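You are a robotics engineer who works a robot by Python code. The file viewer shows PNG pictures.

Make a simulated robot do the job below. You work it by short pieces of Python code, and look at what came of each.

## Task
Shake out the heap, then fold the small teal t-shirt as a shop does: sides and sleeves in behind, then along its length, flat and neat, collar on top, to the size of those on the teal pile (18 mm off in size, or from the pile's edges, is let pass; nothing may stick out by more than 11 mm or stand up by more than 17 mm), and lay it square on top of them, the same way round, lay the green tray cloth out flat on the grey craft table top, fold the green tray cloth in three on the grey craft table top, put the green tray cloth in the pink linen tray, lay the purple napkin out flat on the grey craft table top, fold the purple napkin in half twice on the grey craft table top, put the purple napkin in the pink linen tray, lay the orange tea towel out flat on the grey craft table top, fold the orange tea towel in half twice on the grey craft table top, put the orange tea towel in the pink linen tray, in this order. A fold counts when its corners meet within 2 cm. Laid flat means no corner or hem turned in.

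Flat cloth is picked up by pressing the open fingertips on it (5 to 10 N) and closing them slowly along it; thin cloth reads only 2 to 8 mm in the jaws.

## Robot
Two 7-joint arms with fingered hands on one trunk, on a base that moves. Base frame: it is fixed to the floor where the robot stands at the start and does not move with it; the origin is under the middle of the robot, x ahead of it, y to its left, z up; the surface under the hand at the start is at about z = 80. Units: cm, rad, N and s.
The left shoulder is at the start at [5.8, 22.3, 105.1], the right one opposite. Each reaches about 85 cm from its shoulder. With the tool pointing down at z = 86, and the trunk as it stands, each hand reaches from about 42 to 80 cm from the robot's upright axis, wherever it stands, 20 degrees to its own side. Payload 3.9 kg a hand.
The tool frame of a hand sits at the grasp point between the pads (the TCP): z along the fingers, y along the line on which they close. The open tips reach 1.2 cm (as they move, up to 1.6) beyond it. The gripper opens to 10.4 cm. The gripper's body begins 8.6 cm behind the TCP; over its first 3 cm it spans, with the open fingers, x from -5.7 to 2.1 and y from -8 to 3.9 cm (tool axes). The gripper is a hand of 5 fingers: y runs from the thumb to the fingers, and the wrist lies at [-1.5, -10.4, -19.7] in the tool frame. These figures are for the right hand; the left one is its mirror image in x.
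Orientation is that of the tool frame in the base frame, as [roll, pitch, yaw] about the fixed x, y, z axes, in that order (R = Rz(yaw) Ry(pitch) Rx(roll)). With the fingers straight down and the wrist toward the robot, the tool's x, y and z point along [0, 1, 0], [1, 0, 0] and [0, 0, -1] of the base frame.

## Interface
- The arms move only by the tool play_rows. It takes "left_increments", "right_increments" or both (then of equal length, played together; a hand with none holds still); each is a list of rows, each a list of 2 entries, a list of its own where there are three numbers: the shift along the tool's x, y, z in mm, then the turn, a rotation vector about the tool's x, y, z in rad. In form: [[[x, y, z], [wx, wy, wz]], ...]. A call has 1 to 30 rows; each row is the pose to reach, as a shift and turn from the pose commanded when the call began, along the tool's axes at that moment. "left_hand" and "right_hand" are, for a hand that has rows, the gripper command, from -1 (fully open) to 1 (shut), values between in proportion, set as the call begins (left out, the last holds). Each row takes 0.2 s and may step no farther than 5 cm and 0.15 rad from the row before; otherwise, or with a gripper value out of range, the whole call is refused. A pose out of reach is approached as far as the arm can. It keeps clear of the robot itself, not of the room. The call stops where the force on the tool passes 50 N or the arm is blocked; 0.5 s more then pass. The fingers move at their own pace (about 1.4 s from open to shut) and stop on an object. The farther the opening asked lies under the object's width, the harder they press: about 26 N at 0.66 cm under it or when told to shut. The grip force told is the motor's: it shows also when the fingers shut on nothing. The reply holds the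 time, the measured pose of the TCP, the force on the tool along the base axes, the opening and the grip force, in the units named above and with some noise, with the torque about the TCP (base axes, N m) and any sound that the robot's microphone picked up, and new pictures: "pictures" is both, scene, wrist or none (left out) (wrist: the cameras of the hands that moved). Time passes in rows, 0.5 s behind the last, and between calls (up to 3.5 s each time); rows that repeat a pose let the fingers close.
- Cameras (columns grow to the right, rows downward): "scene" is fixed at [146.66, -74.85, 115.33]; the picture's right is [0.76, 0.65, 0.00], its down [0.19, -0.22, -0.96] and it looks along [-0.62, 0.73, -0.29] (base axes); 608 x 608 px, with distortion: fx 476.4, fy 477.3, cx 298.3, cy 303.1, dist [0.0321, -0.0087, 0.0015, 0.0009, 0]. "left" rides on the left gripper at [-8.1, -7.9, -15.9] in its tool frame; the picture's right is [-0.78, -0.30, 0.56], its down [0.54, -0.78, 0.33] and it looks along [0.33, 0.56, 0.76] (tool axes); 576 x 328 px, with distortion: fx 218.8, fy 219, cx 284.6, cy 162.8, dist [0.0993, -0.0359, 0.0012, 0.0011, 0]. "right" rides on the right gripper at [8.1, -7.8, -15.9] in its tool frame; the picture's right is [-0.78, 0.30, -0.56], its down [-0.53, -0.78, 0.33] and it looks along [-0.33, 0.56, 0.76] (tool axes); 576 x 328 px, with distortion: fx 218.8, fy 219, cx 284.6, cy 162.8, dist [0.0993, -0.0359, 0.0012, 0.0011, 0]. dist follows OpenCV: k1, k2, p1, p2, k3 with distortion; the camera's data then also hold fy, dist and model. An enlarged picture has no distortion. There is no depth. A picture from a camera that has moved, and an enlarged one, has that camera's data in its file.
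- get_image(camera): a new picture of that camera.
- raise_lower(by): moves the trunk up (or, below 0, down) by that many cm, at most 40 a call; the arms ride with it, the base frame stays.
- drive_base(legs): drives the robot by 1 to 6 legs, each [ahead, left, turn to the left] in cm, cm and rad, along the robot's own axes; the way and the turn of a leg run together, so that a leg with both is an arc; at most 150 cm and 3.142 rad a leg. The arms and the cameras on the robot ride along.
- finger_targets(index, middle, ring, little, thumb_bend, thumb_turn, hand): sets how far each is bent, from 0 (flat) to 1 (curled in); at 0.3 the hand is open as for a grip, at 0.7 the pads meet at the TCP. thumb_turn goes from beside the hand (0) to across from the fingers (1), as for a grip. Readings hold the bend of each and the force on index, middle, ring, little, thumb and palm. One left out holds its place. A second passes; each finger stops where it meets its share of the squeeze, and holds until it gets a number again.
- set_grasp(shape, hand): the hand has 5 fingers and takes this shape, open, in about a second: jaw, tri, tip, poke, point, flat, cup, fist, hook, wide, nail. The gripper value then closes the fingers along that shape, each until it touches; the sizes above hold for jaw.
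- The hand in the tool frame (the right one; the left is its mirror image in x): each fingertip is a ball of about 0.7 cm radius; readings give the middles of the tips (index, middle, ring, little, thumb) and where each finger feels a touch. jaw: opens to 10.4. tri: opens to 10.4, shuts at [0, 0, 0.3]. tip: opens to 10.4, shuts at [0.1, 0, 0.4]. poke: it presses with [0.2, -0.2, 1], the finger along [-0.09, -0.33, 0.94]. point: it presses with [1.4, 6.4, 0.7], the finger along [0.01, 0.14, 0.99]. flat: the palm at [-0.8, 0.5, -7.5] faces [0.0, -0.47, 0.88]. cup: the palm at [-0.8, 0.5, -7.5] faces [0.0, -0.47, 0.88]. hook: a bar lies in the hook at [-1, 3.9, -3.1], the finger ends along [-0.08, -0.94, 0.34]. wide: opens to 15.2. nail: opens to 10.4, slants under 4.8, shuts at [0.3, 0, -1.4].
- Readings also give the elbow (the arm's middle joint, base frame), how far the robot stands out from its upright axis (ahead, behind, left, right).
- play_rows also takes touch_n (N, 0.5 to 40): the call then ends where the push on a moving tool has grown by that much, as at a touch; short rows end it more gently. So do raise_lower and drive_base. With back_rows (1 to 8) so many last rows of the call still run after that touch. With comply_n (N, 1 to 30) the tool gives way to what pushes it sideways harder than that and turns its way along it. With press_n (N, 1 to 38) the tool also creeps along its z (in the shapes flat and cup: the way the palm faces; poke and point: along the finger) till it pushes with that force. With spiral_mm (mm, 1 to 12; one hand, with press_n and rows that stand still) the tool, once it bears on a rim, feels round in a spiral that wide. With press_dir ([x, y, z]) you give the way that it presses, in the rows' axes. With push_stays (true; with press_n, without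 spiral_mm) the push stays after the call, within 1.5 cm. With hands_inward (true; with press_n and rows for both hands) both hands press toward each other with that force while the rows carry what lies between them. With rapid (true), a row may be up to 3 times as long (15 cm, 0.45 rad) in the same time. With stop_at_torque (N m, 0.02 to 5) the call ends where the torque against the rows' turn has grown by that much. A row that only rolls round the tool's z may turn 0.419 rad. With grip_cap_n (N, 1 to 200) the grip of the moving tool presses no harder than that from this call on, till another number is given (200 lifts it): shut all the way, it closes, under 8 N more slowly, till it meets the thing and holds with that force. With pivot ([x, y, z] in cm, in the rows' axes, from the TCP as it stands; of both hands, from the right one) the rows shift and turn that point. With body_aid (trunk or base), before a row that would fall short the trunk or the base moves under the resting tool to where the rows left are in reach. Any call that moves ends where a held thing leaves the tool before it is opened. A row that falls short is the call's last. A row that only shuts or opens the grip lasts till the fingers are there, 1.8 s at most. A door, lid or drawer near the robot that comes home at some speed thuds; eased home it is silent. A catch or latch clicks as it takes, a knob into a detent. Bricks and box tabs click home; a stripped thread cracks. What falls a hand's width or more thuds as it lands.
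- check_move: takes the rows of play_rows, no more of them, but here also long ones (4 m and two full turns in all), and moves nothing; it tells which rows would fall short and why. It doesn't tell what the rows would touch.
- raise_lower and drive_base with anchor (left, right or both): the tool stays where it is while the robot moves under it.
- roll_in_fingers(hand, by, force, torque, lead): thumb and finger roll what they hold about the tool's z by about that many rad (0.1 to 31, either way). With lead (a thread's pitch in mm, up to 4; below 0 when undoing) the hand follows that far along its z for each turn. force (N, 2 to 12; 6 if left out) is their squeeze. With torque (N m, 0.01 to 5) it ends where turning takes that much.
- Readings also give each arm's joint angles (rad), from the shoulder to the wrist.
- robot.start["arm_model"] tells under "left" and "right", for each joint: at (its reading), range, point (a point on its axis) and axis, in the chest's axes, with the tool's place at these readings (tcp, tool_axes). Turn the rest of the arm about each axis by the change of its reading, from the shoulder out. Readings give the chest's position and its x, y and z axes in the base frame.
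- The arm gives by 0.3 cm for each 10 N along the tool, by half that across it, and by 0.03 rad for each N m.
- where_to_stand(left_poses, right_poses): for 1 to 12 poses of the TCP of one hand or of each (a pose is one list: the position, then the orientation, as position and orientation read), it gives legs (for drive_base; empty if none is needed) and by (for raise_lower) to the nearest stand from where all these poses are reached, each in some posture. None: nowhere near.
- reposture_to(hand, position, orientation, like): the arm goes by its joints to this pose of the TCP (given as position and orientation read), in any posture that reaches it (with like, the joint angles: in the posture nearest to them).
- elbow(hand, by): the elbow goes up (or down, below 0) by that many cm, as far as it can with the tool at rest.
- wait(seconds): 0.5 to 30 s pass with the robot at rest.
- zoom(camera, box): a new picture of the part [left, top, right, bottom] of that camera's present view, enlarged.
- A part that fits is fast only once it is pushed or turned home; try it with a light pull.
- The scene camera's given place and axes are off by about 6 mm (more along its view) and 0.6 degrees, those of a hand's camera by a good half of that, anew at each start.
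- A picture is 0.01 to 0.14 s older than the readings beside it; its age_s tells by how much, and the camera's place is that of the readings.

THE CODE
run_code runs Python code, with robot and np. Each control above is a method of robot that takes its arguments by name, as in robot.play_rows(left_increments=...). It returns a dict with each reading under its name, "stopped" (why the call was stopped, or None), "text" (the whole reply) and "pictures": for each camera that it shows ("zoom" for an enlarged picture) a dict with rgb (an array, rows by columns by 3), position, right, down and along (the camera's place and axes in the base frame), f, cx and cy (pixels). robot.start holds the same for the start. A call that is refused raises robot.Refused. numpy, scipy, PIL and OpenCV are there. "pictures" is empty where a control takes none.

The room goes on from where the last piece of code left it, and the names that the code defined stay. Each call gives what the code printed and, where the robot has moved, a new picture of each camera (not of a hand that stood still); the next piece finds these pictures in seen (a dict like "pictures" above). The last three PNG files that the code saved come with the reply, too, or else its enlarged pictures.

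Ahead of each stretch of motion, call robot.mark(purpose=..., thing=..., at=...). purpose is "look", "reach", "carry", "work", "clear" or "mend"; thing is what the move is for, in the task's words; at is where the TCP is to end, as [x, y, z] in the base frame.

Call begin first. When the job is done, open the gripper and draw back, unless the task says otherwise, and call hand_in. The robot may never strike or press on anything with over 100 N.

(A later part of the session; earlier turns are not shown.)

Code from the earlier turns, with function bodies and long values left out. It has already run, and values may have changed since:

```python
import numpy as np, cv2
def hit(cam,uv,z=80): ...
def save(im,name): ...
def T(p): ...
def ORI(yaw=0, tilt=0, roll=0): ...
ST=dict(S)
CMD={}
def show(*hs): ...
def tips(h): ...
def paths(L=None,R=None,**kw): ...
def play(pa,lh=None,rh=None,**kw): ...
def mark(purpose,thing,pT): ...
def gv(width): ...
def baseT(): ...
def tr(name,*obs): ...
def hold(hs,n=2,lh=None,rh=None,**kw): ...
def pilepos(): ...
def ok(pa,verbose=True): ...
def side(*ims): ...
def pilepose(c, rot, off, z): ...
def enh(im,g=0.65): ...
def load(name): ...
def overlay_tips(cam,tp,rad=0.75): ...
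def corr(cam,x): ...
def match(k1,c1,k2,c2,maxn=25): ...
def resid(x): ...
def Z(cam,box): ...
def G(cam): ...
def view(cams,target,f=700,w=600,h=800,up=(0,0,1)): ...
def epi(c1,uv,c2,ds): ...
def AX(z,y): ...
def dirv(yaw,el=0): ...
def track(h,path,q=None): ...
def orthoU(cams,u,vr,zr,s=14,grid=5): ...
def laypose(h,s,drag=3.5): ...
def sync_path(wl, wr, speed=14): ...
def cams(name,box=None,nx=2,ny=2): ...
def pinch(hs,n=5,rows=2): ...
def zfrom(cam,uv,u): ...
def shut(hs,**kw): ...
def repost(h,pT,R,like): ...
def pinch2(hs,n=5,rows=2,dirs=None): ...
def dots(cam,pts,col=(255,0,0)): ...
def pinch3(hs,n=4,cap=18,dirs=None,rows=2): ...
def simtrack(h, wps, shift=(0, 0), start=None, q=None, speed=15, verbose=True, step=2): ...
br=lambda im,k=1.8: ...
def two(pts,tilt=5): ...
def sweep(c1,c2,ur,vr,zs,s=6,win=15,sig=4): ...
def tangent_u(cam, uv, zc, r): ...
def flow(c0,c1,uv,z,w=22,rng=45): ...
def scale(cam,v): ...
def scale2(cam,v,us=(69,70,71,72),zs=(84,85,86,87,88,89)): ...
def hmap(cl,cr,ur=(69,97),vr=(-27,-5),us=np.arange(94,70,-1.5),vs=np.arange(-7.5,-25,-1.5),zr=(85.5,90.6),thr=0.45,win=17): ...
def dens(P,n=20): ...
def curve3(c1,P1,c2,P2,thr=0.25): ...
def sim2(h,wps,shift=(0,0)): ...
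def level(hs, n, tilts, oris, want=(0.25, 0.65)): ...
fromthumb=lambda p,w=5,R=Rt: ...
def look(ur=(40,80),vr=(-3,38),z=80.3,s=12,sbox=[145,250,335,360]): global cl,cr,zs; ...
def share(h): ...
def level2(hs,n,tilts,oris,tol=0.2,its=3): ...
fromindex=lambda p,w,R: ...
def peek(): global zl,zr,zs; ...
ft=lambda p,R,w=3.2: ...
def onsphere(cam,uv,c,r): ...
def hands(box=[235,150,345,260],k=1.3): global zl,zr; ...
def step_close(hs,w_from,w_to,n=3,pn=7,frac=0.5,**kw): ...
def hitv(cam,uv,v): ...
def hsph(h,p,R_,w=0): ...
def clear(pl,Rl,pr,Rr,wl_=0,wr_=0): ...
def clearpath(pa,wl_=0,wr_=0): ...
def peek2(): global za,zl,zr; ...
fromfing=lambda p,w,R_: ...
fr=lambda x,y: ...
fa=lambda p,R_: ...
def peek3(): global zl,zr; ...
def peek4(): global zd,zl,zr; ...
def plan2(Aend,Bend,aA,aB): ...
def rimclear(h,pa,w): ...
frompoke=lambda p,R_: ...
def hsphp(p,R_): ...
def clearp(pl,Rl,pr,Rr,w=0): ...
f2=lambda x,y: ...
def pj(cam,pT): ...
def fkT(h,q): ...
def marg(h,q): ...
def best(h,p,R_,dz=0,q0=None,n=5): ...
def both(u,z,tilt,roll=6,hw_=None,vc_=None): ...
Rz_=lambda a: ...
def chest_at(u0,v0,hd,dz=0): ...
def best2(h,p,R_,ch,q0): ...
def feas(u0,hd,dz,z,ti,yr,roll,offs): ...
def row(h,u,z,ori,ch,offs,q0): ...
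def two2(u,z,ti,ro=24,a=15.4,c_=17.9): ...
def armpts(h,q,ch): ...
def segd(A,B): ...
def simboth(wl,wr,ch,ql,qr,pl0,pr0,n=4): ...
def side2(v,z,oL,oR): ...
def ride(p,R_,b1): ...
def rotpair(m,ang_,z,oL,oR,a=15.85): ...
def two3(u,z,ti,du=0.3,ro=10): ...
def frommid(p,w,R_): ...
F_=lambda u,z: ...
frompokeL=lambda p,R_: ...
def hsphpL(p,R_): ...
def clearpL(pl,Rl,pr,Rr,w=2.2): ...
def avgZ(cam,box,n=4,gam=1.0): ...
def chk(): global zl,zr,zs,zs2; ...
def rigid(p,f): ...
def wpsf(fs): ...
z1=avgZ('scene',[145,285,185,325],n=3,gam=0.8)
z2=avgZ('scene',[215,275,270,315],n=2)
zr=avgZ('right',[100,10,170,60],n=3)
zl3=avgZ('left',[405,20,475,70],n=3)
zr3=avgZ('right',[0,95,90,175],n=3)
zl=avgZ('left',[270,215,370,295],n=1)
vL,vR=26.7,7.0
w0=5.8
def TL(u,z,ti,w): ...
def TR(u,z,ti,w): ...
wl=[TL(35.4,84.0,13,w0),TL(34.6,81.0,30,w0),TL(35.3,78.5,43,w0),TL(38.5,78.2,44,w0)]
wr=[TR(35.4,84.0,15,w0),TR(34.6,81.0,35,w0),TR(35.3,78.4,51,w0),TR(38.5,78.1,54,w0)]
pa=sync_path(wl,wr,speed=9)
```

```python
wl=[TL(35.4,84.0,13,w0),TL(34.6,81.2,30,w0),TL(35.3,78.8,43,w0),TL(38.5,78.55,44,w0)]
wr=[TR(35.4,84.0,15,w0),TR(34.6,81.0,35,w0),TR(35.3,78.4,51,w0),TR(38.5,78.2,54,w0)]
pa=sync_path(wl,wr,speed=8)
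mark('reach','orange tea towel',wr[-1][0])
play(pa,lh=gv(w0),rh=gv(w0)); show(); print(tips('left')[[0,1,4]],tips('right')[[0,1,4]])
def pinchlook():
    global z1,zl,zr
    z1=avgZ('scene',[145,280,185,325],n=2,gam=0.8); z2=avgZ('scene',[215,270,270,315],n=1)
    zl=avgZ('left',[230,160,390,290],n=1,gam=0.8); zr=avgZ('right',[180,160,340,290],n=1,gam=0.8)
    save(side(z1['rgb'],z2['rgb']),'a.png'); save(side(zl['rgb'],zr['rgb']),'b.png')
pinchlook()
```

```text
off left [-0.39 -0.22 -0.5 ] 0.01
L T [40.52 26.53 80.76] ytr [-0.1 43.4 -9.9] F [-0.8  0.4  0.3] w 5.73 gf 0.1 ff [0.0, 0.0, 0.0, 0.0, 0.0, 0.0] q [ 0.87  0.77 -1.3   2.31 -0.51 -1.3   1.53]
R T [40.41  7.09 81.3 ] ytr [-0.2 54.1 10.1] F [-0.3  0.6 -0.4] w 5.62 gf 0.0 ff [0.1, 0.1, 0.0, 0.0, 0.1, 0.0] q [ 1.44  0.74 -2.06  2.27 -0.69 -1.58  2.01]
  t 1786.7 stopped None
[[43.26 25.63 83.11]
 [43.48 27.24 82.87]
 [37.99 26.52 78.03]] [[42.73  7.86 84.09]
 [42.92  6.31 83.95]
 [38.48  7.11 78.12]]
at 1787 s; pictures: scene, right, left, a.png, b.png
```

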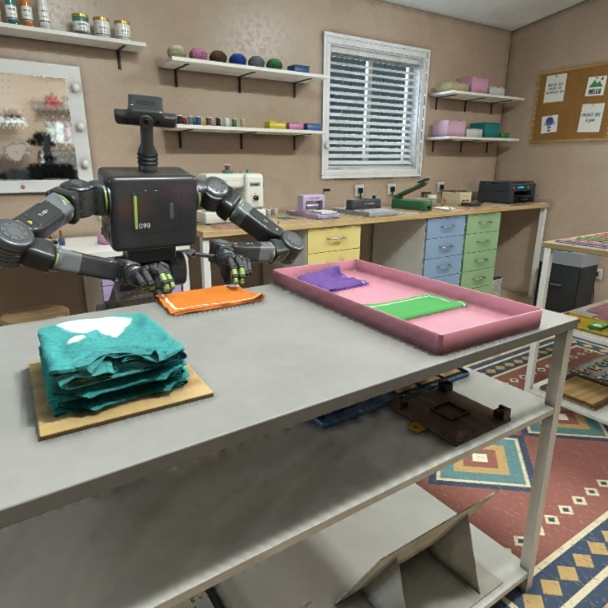

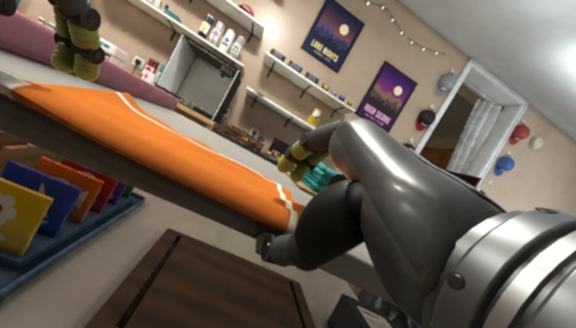

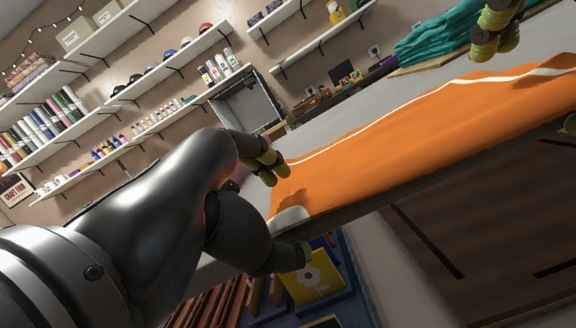

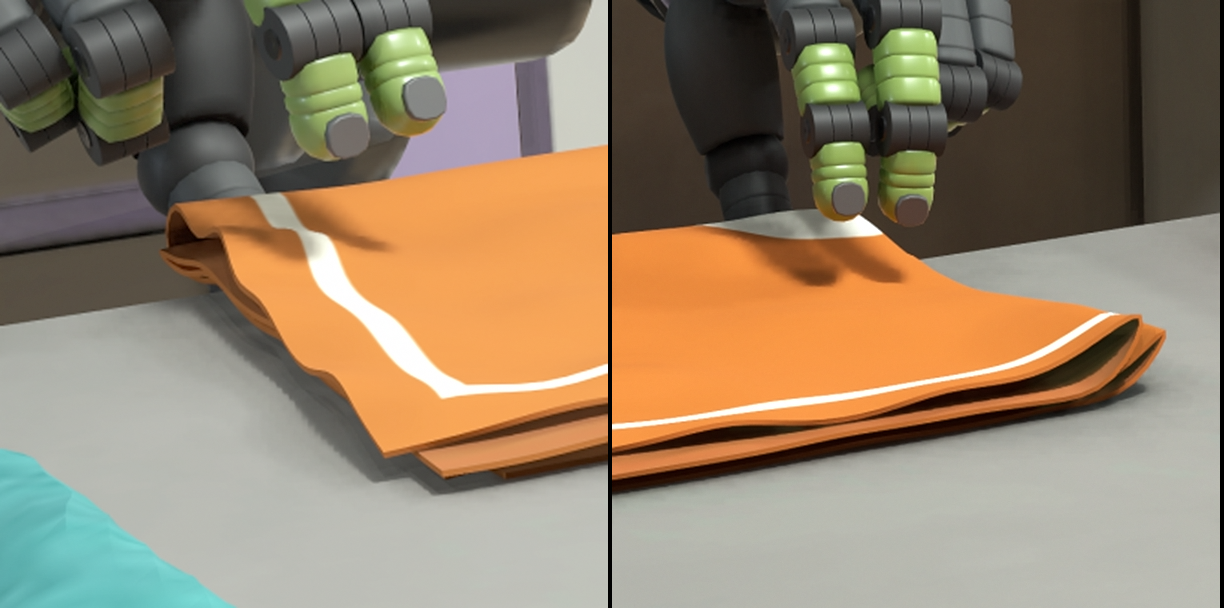

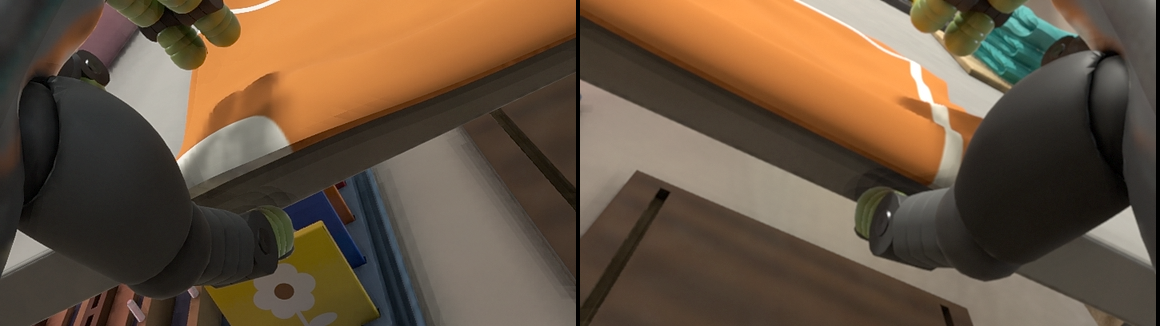

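```python
wl=[TL(38.75,79.6,44,4.5),TL(38.85,80.35,44,3.2)]
wr=[TR(38.6,79.7,54,4.5),TR(38.7,80.8,54,3.2)]
mark('reach','orange tea towel',wr[-1][0])
play(sync_path([TL(38.8,80.2,44,w0)],[TR(38.7,80.7,54,w0)],speed=4)); print(tips('left')[[0,1,4]],tips('right')[[0,1,4]])
play(paths(L=[wl[-1]],R=[wr[-1]],n=3),lh=gv(3.2),rh=gv(3.2)); show(); print(tips('left')[[0,1,4]],tips('right')[[0,1,4]])
pinchlook()
```

```text
[[44.08 26.1  85.34]
 [44.3  27.71 85.11]
 [38.74 26.95 80.03]] [[43.03  7.8  86.57]
 [43.22  6.26 86.42]
 [38.77  7.05 80.6 ]]
L T [40.41 26.94 82.3 ] ytr [-0.2 44.  -9.7] F [-0.9  0.2  0.7] w 3.98 gf 0.1 ff [0.0, 0.0, 0.0, 0.0, 0.0, 0.0] q [ 0.88  0.78 -1.28  2.35 -0.48 -1.31  1.5 ]
R T [39.96  7.02 82.9 ] ytr [-0.1 54.2 10.1] F [ 0.2 -1.   1. ] w 3.25 gf 0.1 ff [0.1, 0.1, 0.0, 0.0, 0.0, 0.1] q [ 1.46  0.76 -2.05  2.32 -0.66 -1.59  1.98]
  t 1789.2 stopped None
[[42.3  26.   83.87]
 [42.53 27.72 83.61]
 [38.48 26.89 80.  ]] [[41.49  7.95 84.61]
 [41.75  6.2  84.44]
 [38.88  7.07 80.77]]
at 1790 s; pictures: scene, right, left, a.png, b.png
```

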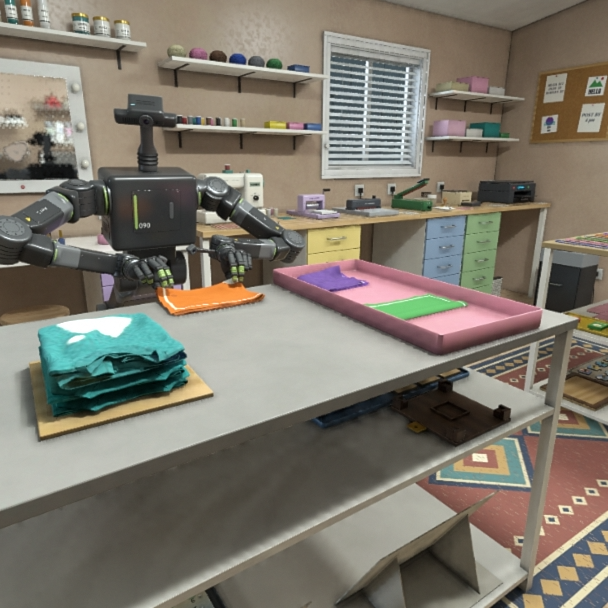

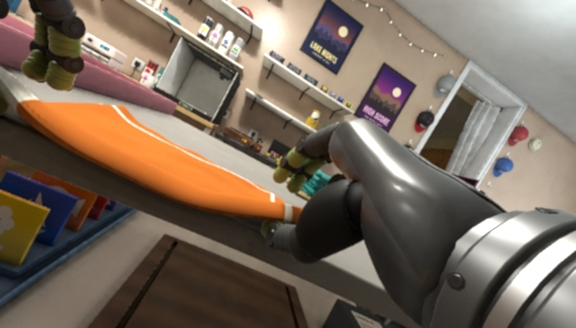

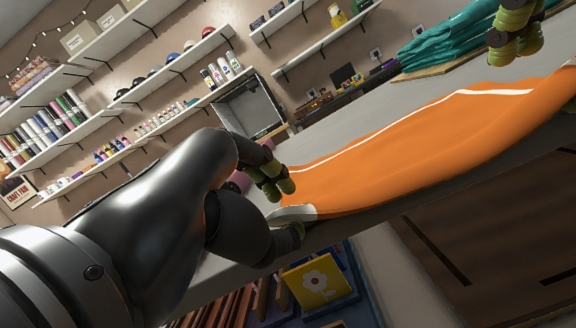

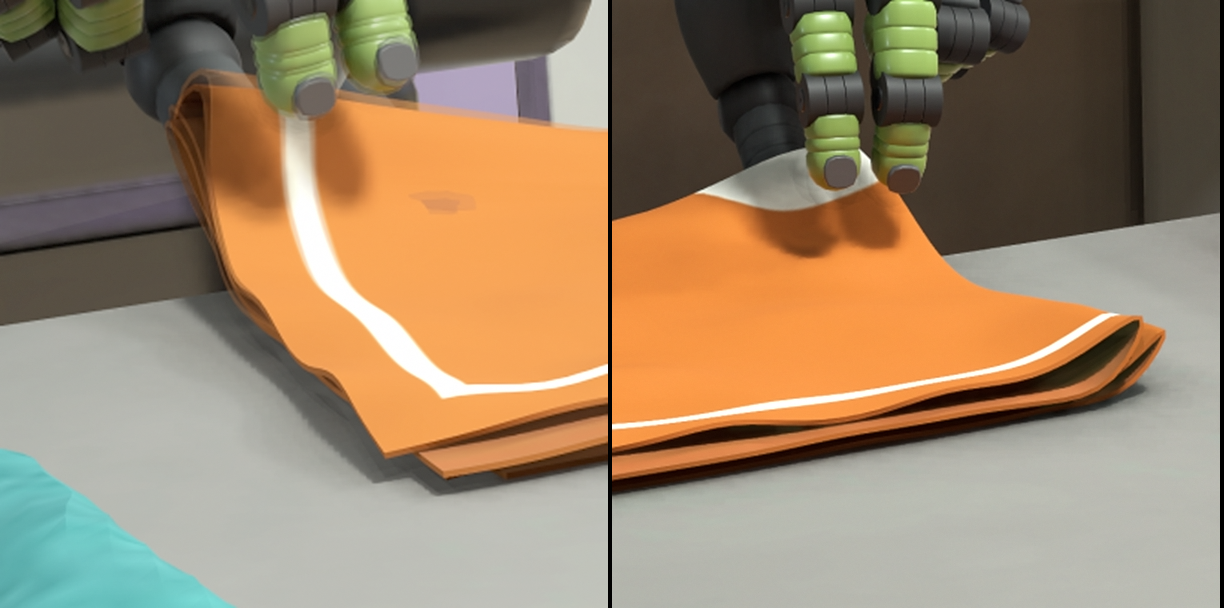

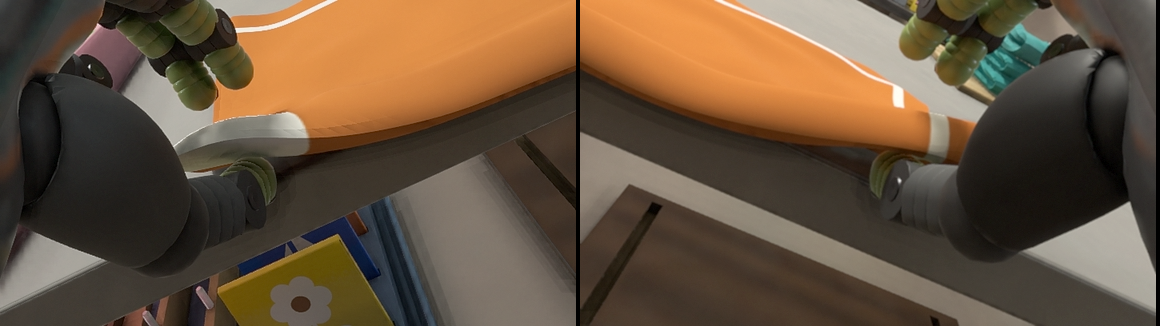

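```python
mark('reach','orange tea towel',TR(38.7,80.8,54,0.4)[0])
play(paths(L=[TL(38.85,80.45,44,1.4)],R=[TR(38.7,80.8,54,1.4)],n=3),lh=gv(1.4),rh=gv(1.4),grip_cap_n=10.5); show(); print(tips('left')[[0,1,4]],tips('right')[[0,1,4]])
pinchlook()
```

```text
L T [39.8  26.96 81.71] ytr [-0.2 44.  -9.7] F [-0.7 -0.5  0. ] w 2.17 gf 4.8 ff [0.0, 0.0, 0.1, 0.1, 1.3, 0.0] q [ 0.86  0.78 -1.29  2.35 -0.51 -1.32  1.51]
R T [39.37  7.05 82.19] ytr [-0.1 54.2 10.1] F [-0.5 -0.6 -0.8] w 1.39 gf 0.2 ff [0.1, 0.0, 0.1, 0.0, 0.0, 0.1] q [ 1.44  0.75 -2.05  2.32 -0.69 -1.61  1.98]
  t 1791.0 stopped None
[[40.89 26.13 82.58]
 [40.97 27.78 82.37]
 [38.89 26.82 80.59]] [[40.36  8.02 83.19]
 [40.59  6.28 83.  ]
 [38.75  7.07 80.82]]
at 1791 s; pictures: scene, right, left, a.png, b.png
```

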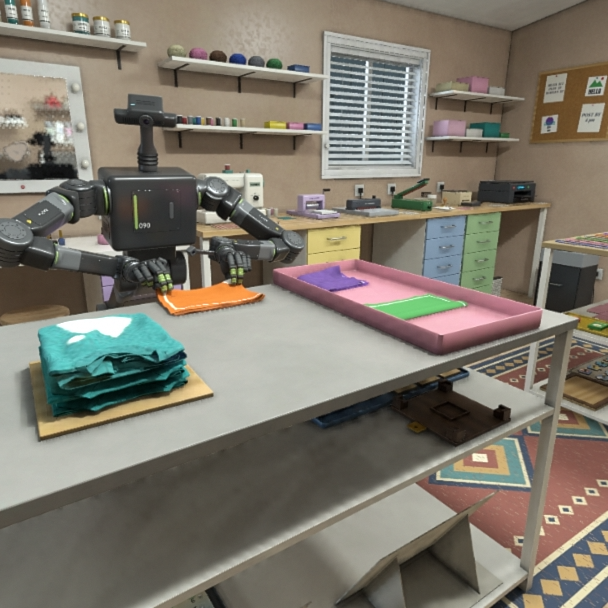

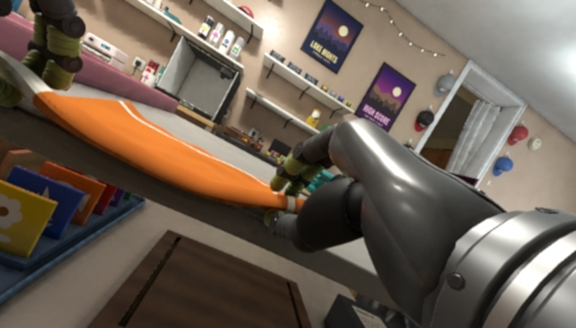

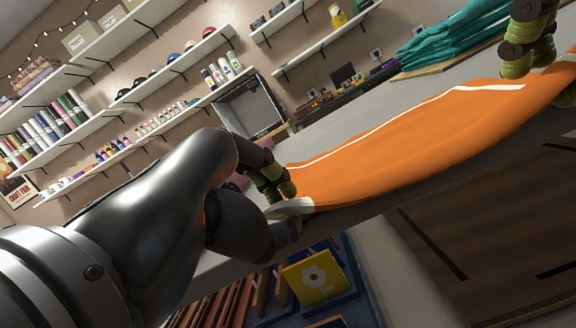

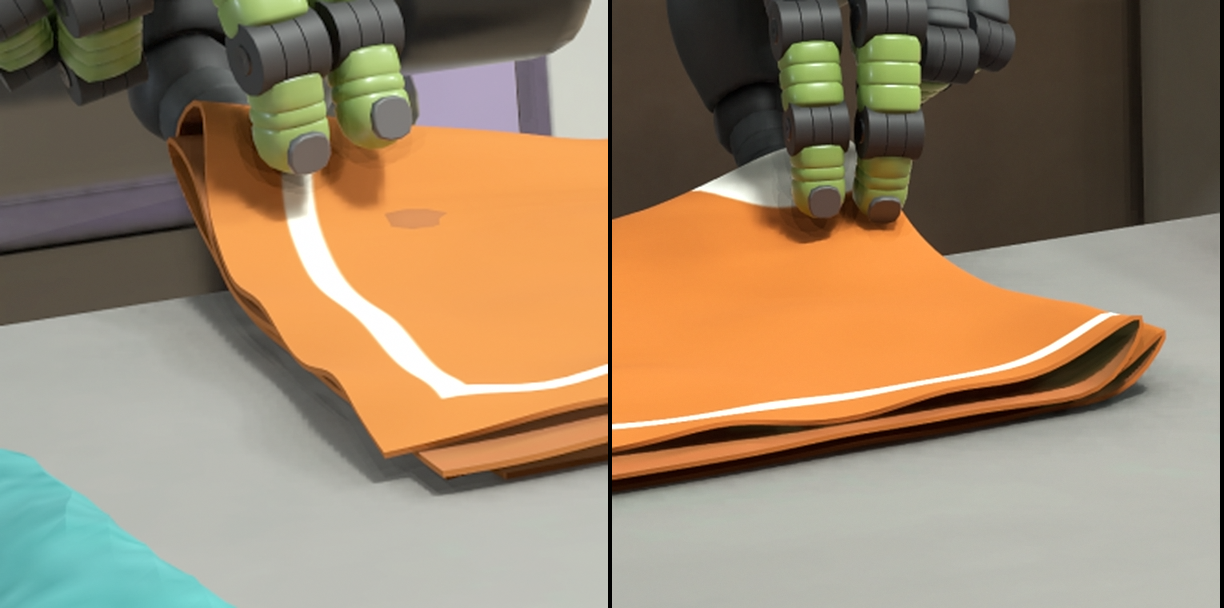

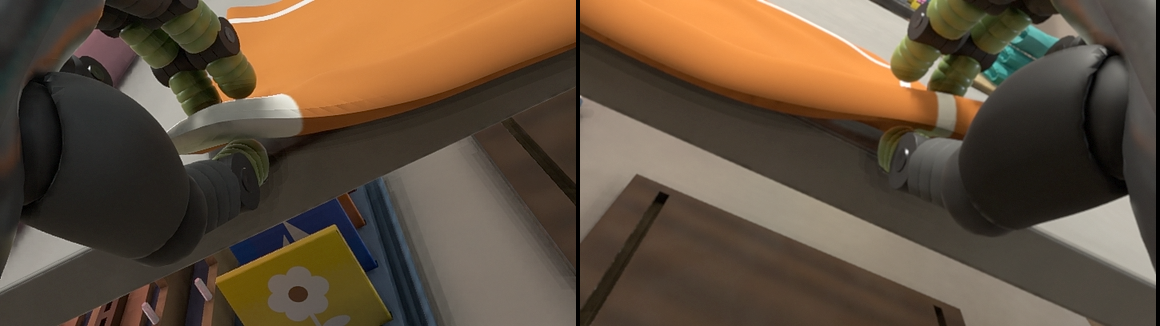

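```python
play(paths(L=[TL(38.85,80.5,44,0.45)],R=[TR(38.7,80.8,54,0.45)],n=3),lh=1,rh=1,grip_cap_n=10.5)
hold(['left','right'],2); show(); print(tips('left')[[0,1,4]],tips('right')[[0,1,4]])
pinchlook()
```

```text
L T [39.57 27.03 81.44] ytr [-0.2 44.  -9.7] F [-1.2 -0.1 -0.1] w 0.76 gf 5.0 ff [0.0, 0.1, 0.0, 0.0, 2.3, 0.0] q [ 0.84  0.79 -1.29  2.36 -0.53 -1.32  1.51]
R T [39.08  7.13 81.67] ytr [-0.3 54.2 10.1] F [ 0.5 -0.2  1.4] w 0.0 gf 10.3 ff [0.0, 0.0, 0.0, 0.1, 0.0, 0.0] q [ 1.42  0.75 -2.06  2.31 -0.71 -1.61  1.99]
  t 1793.0 stopped None
[[40.32 26.14 81.8 ]
 [40.44 27.85 81.66]
 [38.96 26.88 80.66]] [[39.67  8.06 81.96]
 [40.12  6.55 81.83]
 [38.88  7.15 80.47]]
at 1793 s; pictures: scene, right, left, a.png, b.png
```

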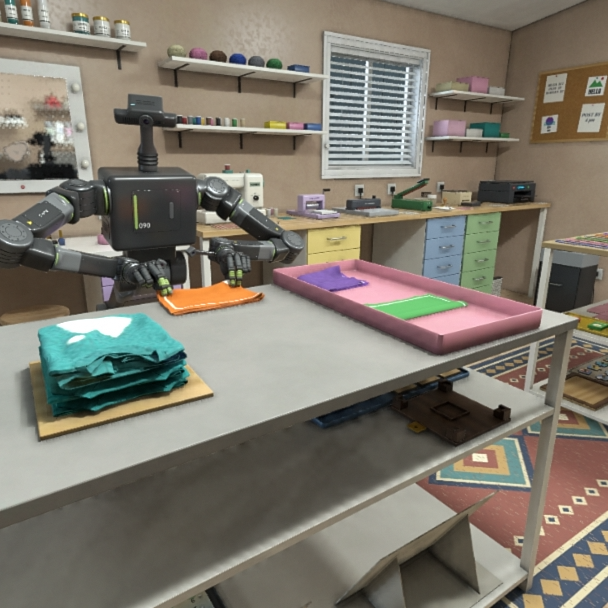

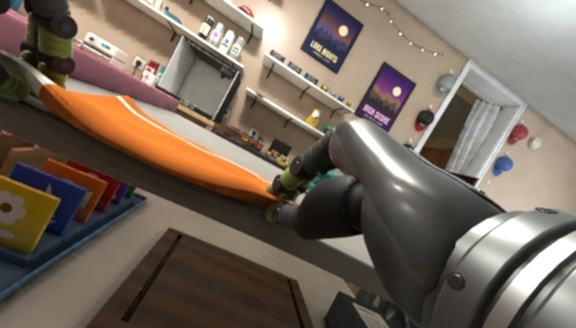

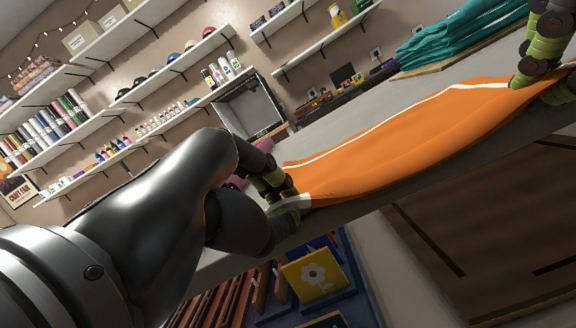

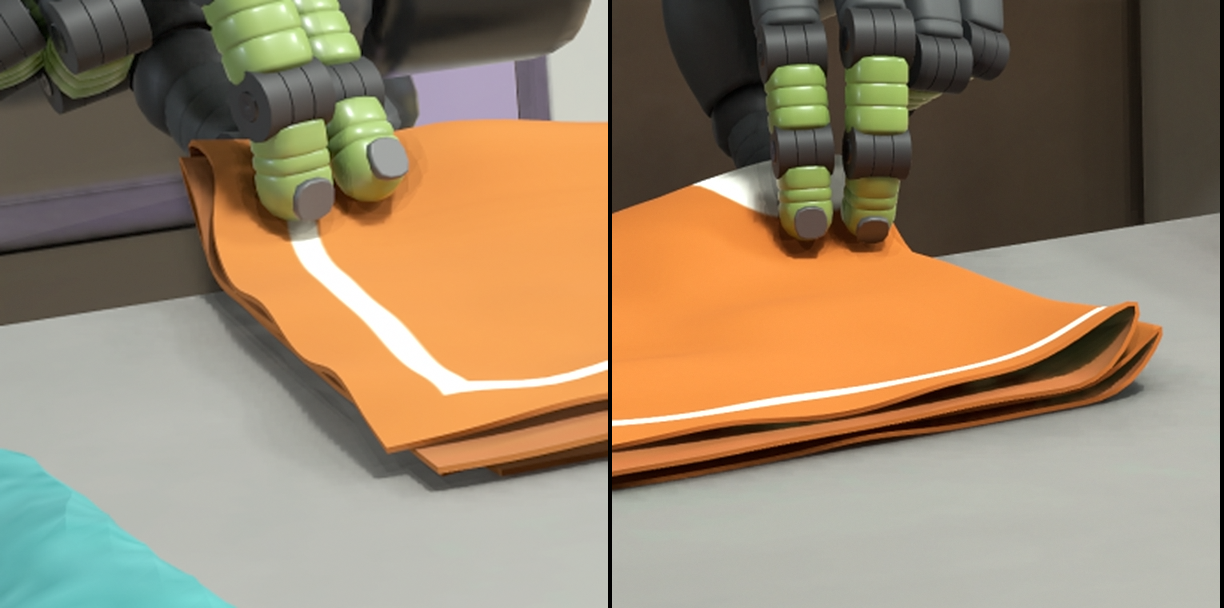

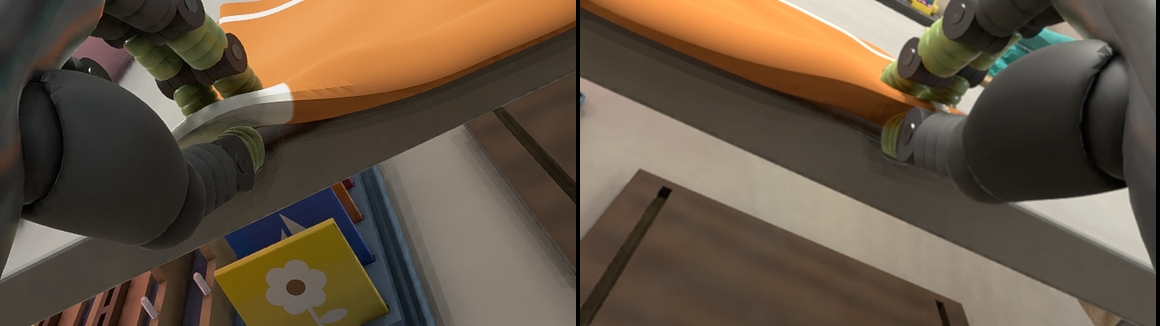

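```python
hold(['left','right'],3); show(); print(tips('left')[[0,1,4]])
pl=T(CMD['left'][0]); pr=T(CMD['right'][0])
wl=[(np.array([39.9,vL+0.1,83.5]),ORI(0,44,-10)),(np.array([41.5,vL+0.1,87.5]),ORI(0,40,-10))]
wr=[(np.array([39.5,vR,83.7]),ORI(0,51,10)),(np.array([41.4,vR,87.5]),ORI(0,43,10))]
pa=sync_path(wl,wr,speed=8)
if ST['left_gripper_force']>7 and ok(pa):
    mark('carry','orange tea towel',wr[-1][0])
    play(pa); show(); pinchlook()
```

```text
L T [39.55 27.03 81.47] ytr [-0.2 44.  -9.7] F [-3.1  0.3  0.5] w 0.64 gf 5.1 ff [0.0, 0.0, 0.1, 0.0, 2.8, 0.0] q [ 0.84  0.79 -1.29  2.36 -0.53 -1.32  1.51]
R T [39.08  7.13 81.68] ytr [-0.3 54.2 10.1] F [-0.4  0.3  0.1] w 0.0 gf 10.5 ff [0.0, 0.0, 0.1, 0.0, 0.0, 0.1] q [ 1.42  0.75 -2.06  2.31 -0.71 -1.61  1.99]
  t 1793.8 stopped None
[[40.17 26.08 81.94]
 [40.47 27.85 81.56]
 [38.94 26.87 80.69]]
at 1794 s; pictures: scene
```

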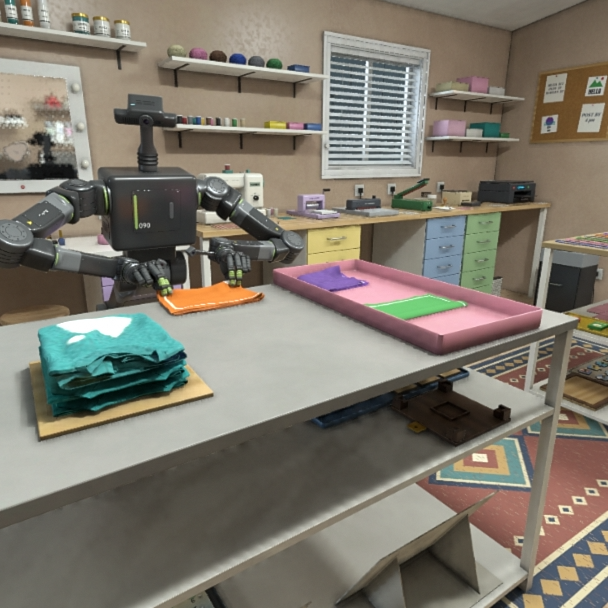

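```python
pl=T(CMD['left'][0])
mark('reach','orange tea towel',pl+[-0.3,0,0.45])
play(paths(L=[(pl+[-0.3,0,0.45],ORI(0,44,-10))],n=2)); hold(['left'],3); show(); print(tips('left')[[0,1,4]])
pinchlook()
```

```text
L T [39.27 26.89 82.03] ytr [-0.2 44.1 -9.7] F [ 0.1 -0.5  0.1] w 0.26 gf 4.0 ff [0.0, 0.0, 0.0, 0.1, 0.1, 0.0] q [ 0.86  0.79 -1.31  2.37 -0.52 -1.34  1.51]
R T [39.09  7.14 81.67] ytr [-0.3 54.2 10.1] F [0.9 1.4 0.4] w 0.0 gf 10.6 ff [0.1, 0.0, 0.0, 0.1, 0.0, 0.0] q [ 1.42  0.75 -2.06  2.32 -0.71 -1.61  1.99]
  t 1795.6 stopped None
[[39.99 25.97 82.31]
 [40.12 27.79 82.23]
 [38.75 26.73 81.13]]
at 1796 s; pictures: scene, left, a.png, b.png
```

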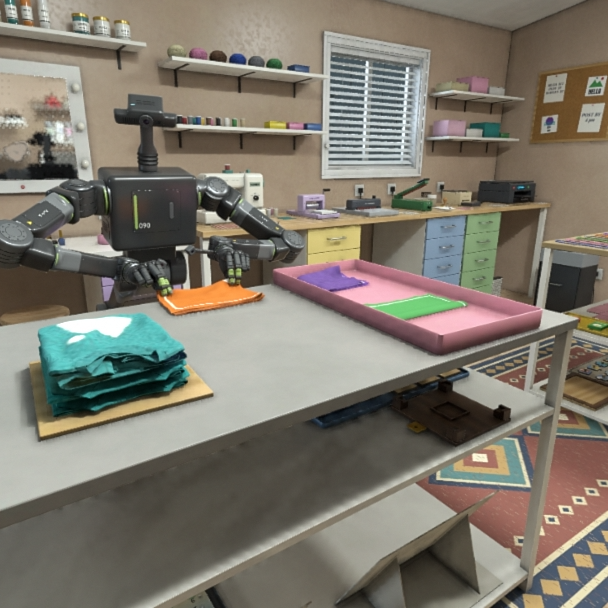

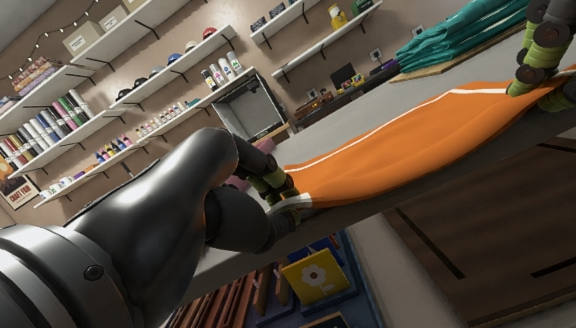

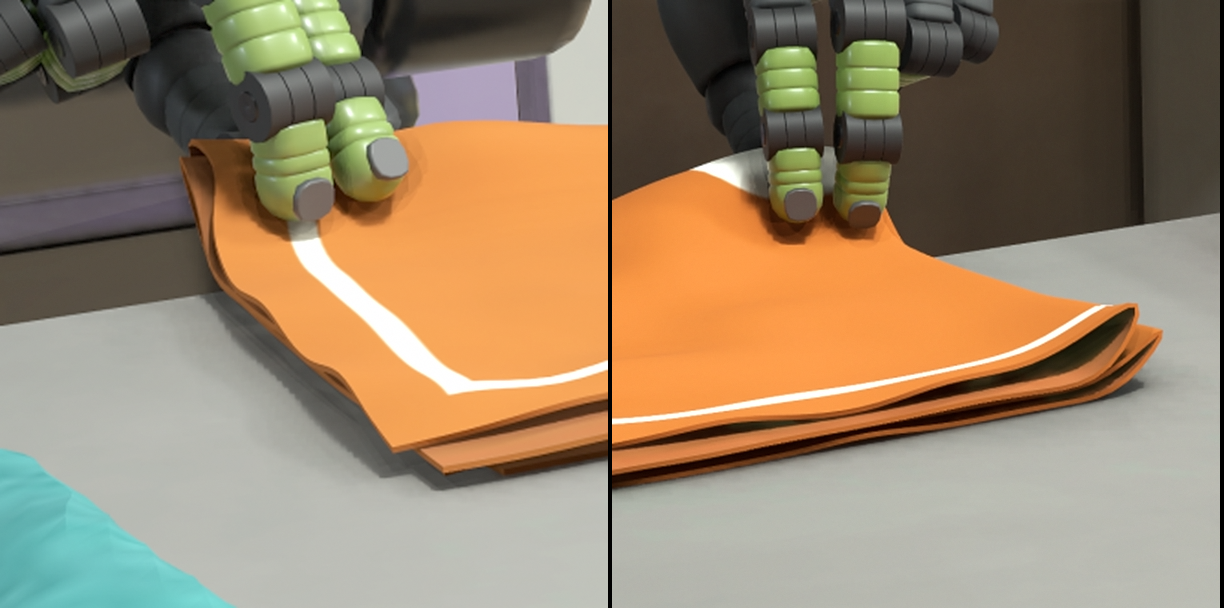

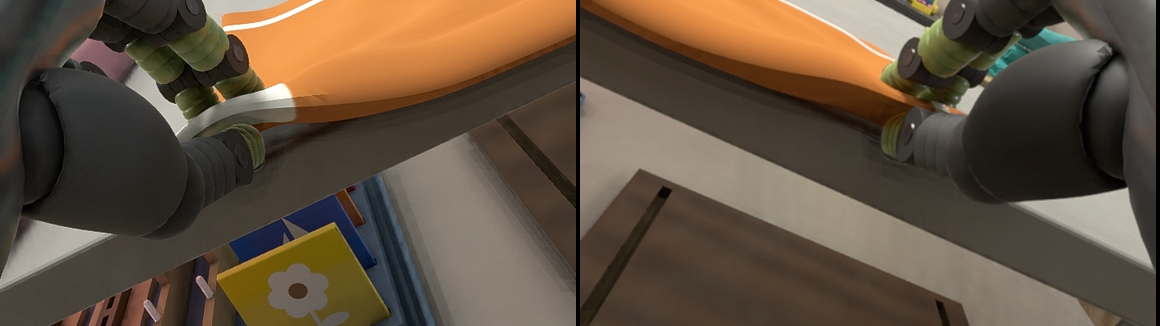

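```python
r=hold(['left'],3,lh=1,grip_cap_n=10.5); show('left'); print(tips('left')[[0,1,4]]); print(r['text'][:700])
zl=avgZ('left',[240,170,340,250],n=2,gam=0.7); save(zl['rgb'],'a.png')
```

```text
L T [39.27 26.89 82.03] ytr [-0.2 44.1 -9.7] F [0.1 1.  0.2] w 0.26 gf 4.8 ff [0.0, 0.1, 0.0, 0.0, 0.0, 0.0] q [ 0.86  0.79 -1.31  2.37 -0.52 -1.34  1.51]
  t 1796.3 stopped None
[[39.87 26.04 82.4 ]
 [40.   27.66 82.16]
 [38.85 26.83 81.16]]
t: 1796.3
left_position: [45.29, 14.63, 82.03]
left_orientation: [2.365, 0.121, 1.161]
left_wrist_force: [0.4, 0.9, 0.2]
left_mean force: [0.21, 0.0, -0.02]
left_ft_torque: [0.0, -0.02, 0.04]
left_grip_width: 0.26
left_gripper_force: 4.8
left_shape: tri
left_bend: [0.7, 0.7, 1.0, 1.0, 0.68, 1.0]
left_finger forces: [0.0, 0.1, 0.0, 0.0, 0.0, 0.0]
left_fingertips: [[-0.81, 0.69, 0.3], [0.83, 0.61, 0.28], [2.49, -0.52, -6.3], [3.74, -0.63, -6.94], [-0.01, -0.91, 0.34]]
left_joint angles: [0.864, 0.789, -1.306, 2.372, -0.52, -1.339, 1.513]
left_elbow: [30.12, 55.27, 85.44]
right_position: [39.51, -4.26, 81.67]
right_orientation: [2.189, -0.103, 1.421]
right_wrist_force: [-0.1, 0.0, 1.1]
right_me
at 1796 s; pictures: scene, a.png
```

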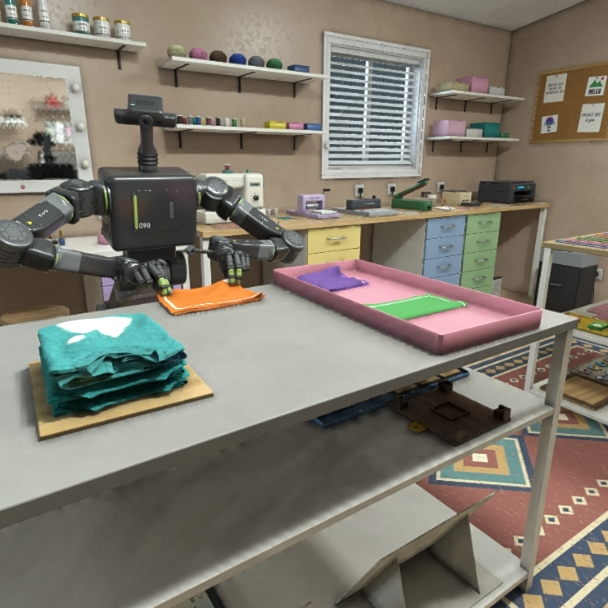

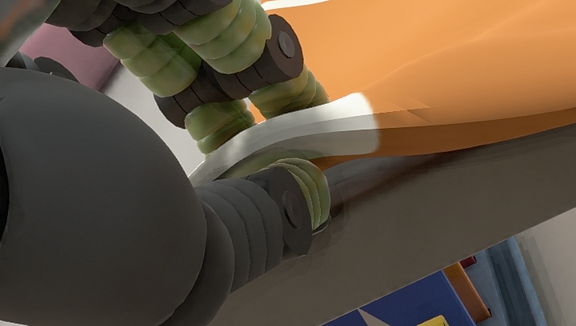

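```python
wl=[(np.array([39.7,vL+0.1,83.7]),ORI(0,44,-10)),(np.array([41.5,vL+0.1,87.5]),ORI(0,41,-10))]
wr=[(np.array([39.5,vR,83.6]),ORI(0,51,10)),(np.array([41.4,vR,87.5]),ORI(0,44,10))]
pa=sync_path(wl,wr,speed=8)
if ok(pa):
    mark('carry','orange tea towel',wr[-1][0])
    play(pa); show(); 
    zs=avgZ('scene',[140,255,280,335],n=1); zl=avgZ('left',[230,160,390,290],n=1,gam=0.8); zr=avgZ('right',[180,160,340,290],n=1,gam=0.8)
    save(zs['rgb'],'a.png'); save(side(zl['rgb'],zr['rgb']),'b.png')
```

```text
OK
L T [41.69 26.93 87.53] ytr [-0.2 41.3 -9.8] F [ 0.4  0.1 -0.5] w 0.25 gf 5.0 ff [0.0, 0.1, 0.0, 0.0, 0.1, 0.1] q [ 1.03  0.77 -1.18  2.4  -0.2  -1.4   1.4 ]
R T [41.48  7.15 87.6 ] ytr [-0.2 44.1 10.2] F [0.4 0.1 0.1] w 0.0 gf 10.6 ff [0.0, 0.0, 0.1, 0.0, 0.0, 0.0] q [ 1.64  0.8  -1.89  2.4  -0.22 -1.48  1.9 ]
  t 1797.8 stopped None
at 1798 s; pictures: scene, right, left, a.png, b.png
```

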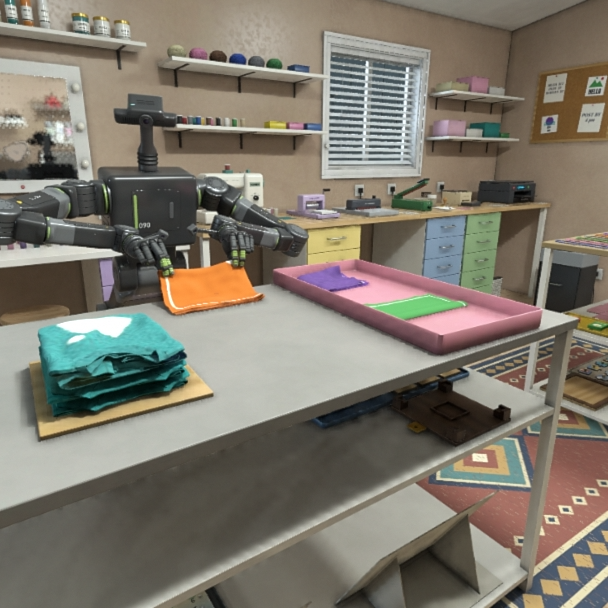

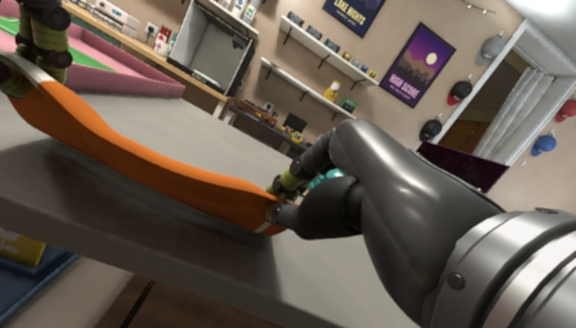

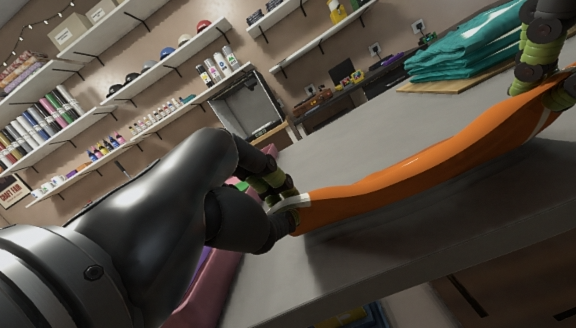

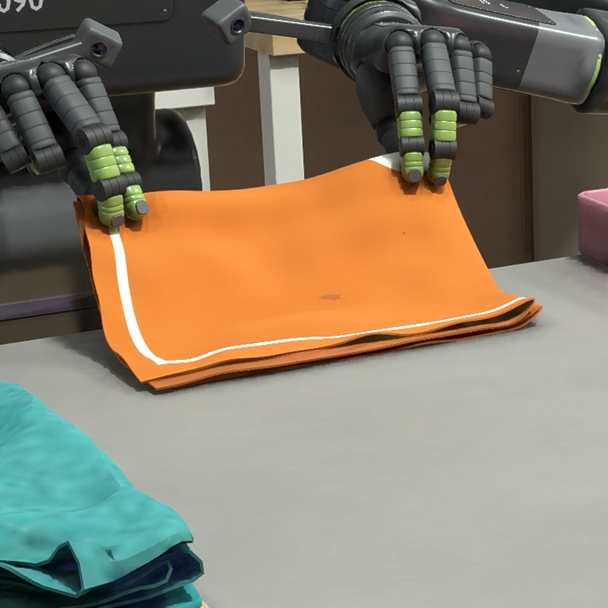

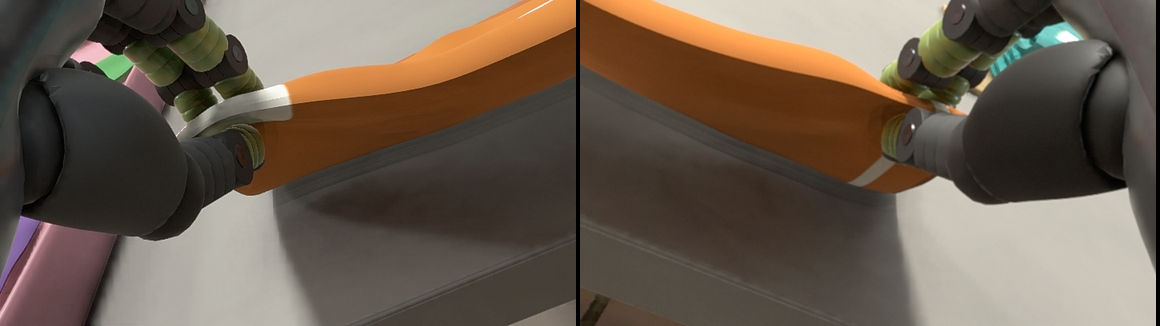

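```python
vL,vR=27.0,6.85
wl=[(np.array([46.5,vL,94]),ORI(0,35,-10)),(np.array([51,vL,99.5]),ORI(0,30,-10)),(np.array([52,vL,103.5]),ORI(0,28,-10))]
wr=[(np.array([46.4,vR,94]),ORI(0,35,10)),(np.array([51,vR,99.5]),ORI(0,30,10)),(np.array([52,vR,103.5]),ORI(0,28,10))]
pa=sync_path(wl,wr,speed=11)
if ok(pa) and clearpath(pa)>1.2:
    mark('carry','orange tea towel',wr[-1][0])
    play(pa); show(); 
    zs=avgZ('scene',[150,205,280,315],n=1); zl=G('left'); zr=G('right')
    save(zs['rgb'],'a.png')
```

```text
OK
clearance (4.9, 21, 21) row 0 of 10
L T [ 52.03  26.98 103.72] ytr [-0.2 28.5 -9.9] F [-0.5 -0.8 -1. ] w 0.25 gf 4.6 ff [0.0, 0.1, 0.0, 0.0, 0.0, 0.0] q [ 1.55  0.59 -0.93  1.95  0.6  -1.48  1.07]
R T [ 52.01   6.83 103.58] ytr [-0.1 28.3 10. ] F [ 0.4  0.4 -0.9] w 0.0 gf 10.2 ff [0.0, 0.0, 0.0, 0.0, 0.0, 0.0] q [ 2.1   0.74 -1.63  1.95  0.81 -1.14  1.44]
  t 1800.3 stopped None
at 1801 s; pictures: scene, right, left, a.png
```

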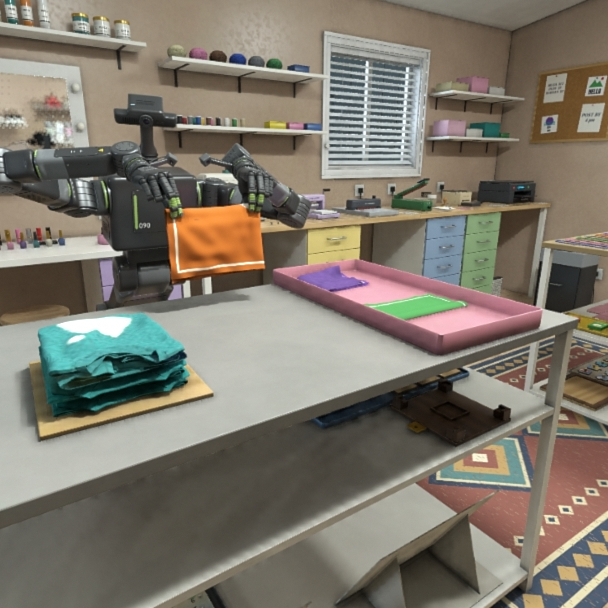

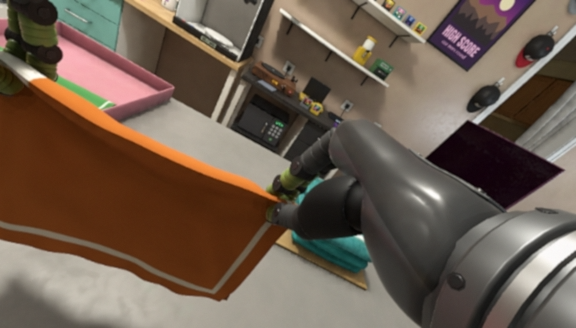

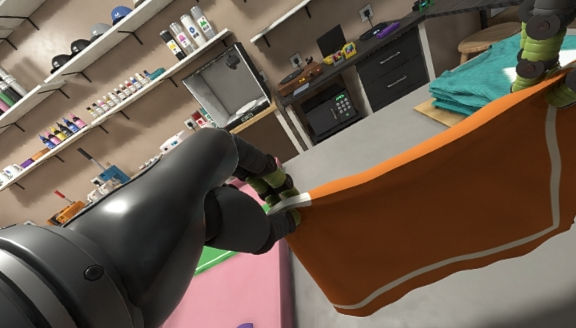

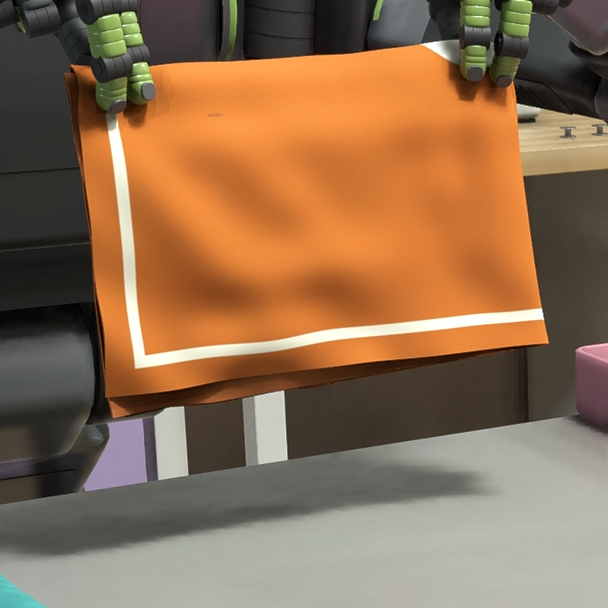

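```python
zs=avgZ('scene',[160,264,192,296],n=4,gam=0.7); zr=avgZ('right',[185,265,255,315],n=4,gam=0.55); zl=avgZ('left',[516,195,576,255],n=4,gam=0.5)
save(side(zs['rgb'],np.vstack([zr['rgb'],zl['rgb']])),'a.png')
```

```text
at 1803 s; pictures: a.png
```

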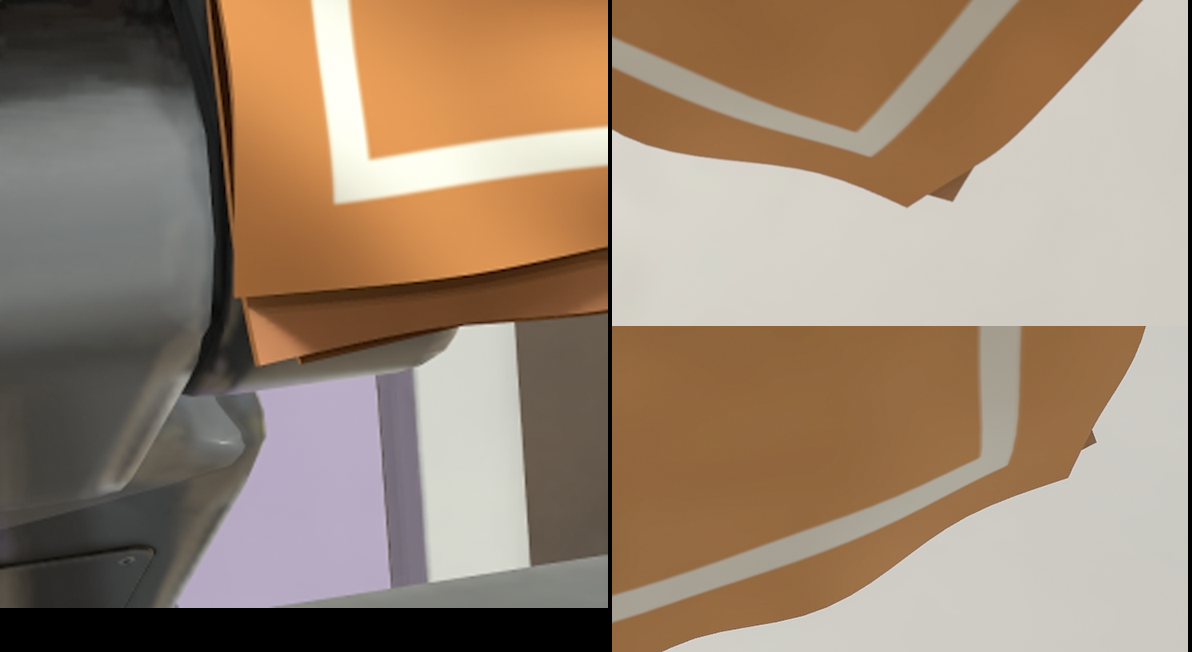

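```python
tr('C3',(zr,(907-612,207)),(zl,(1068-612,478-326))); tr('C3',(zr,(907-612,207)),(zs,(302,363)))
tr('C1/2',(zr,(953-612,201)),(zl,(1096-612,443-326))); tr('C1/2',(zr,(953-612,201)),(zs,(259,365)))
print(baseT())
```

```text
C3 [52.54  5.51 86.73] [0.09 0.09]
C3 [52.42  5.7  87.19] [0.1 0.1]
C1/2 [52.84  4.75 86.91] [0.09 0.09]
C1/2 [52.72  4.94 87.33] [0.1 0.1]
[-8.95 17.43 -0.29]
at 1803 s; pictures: none, as the robot has not moved
```

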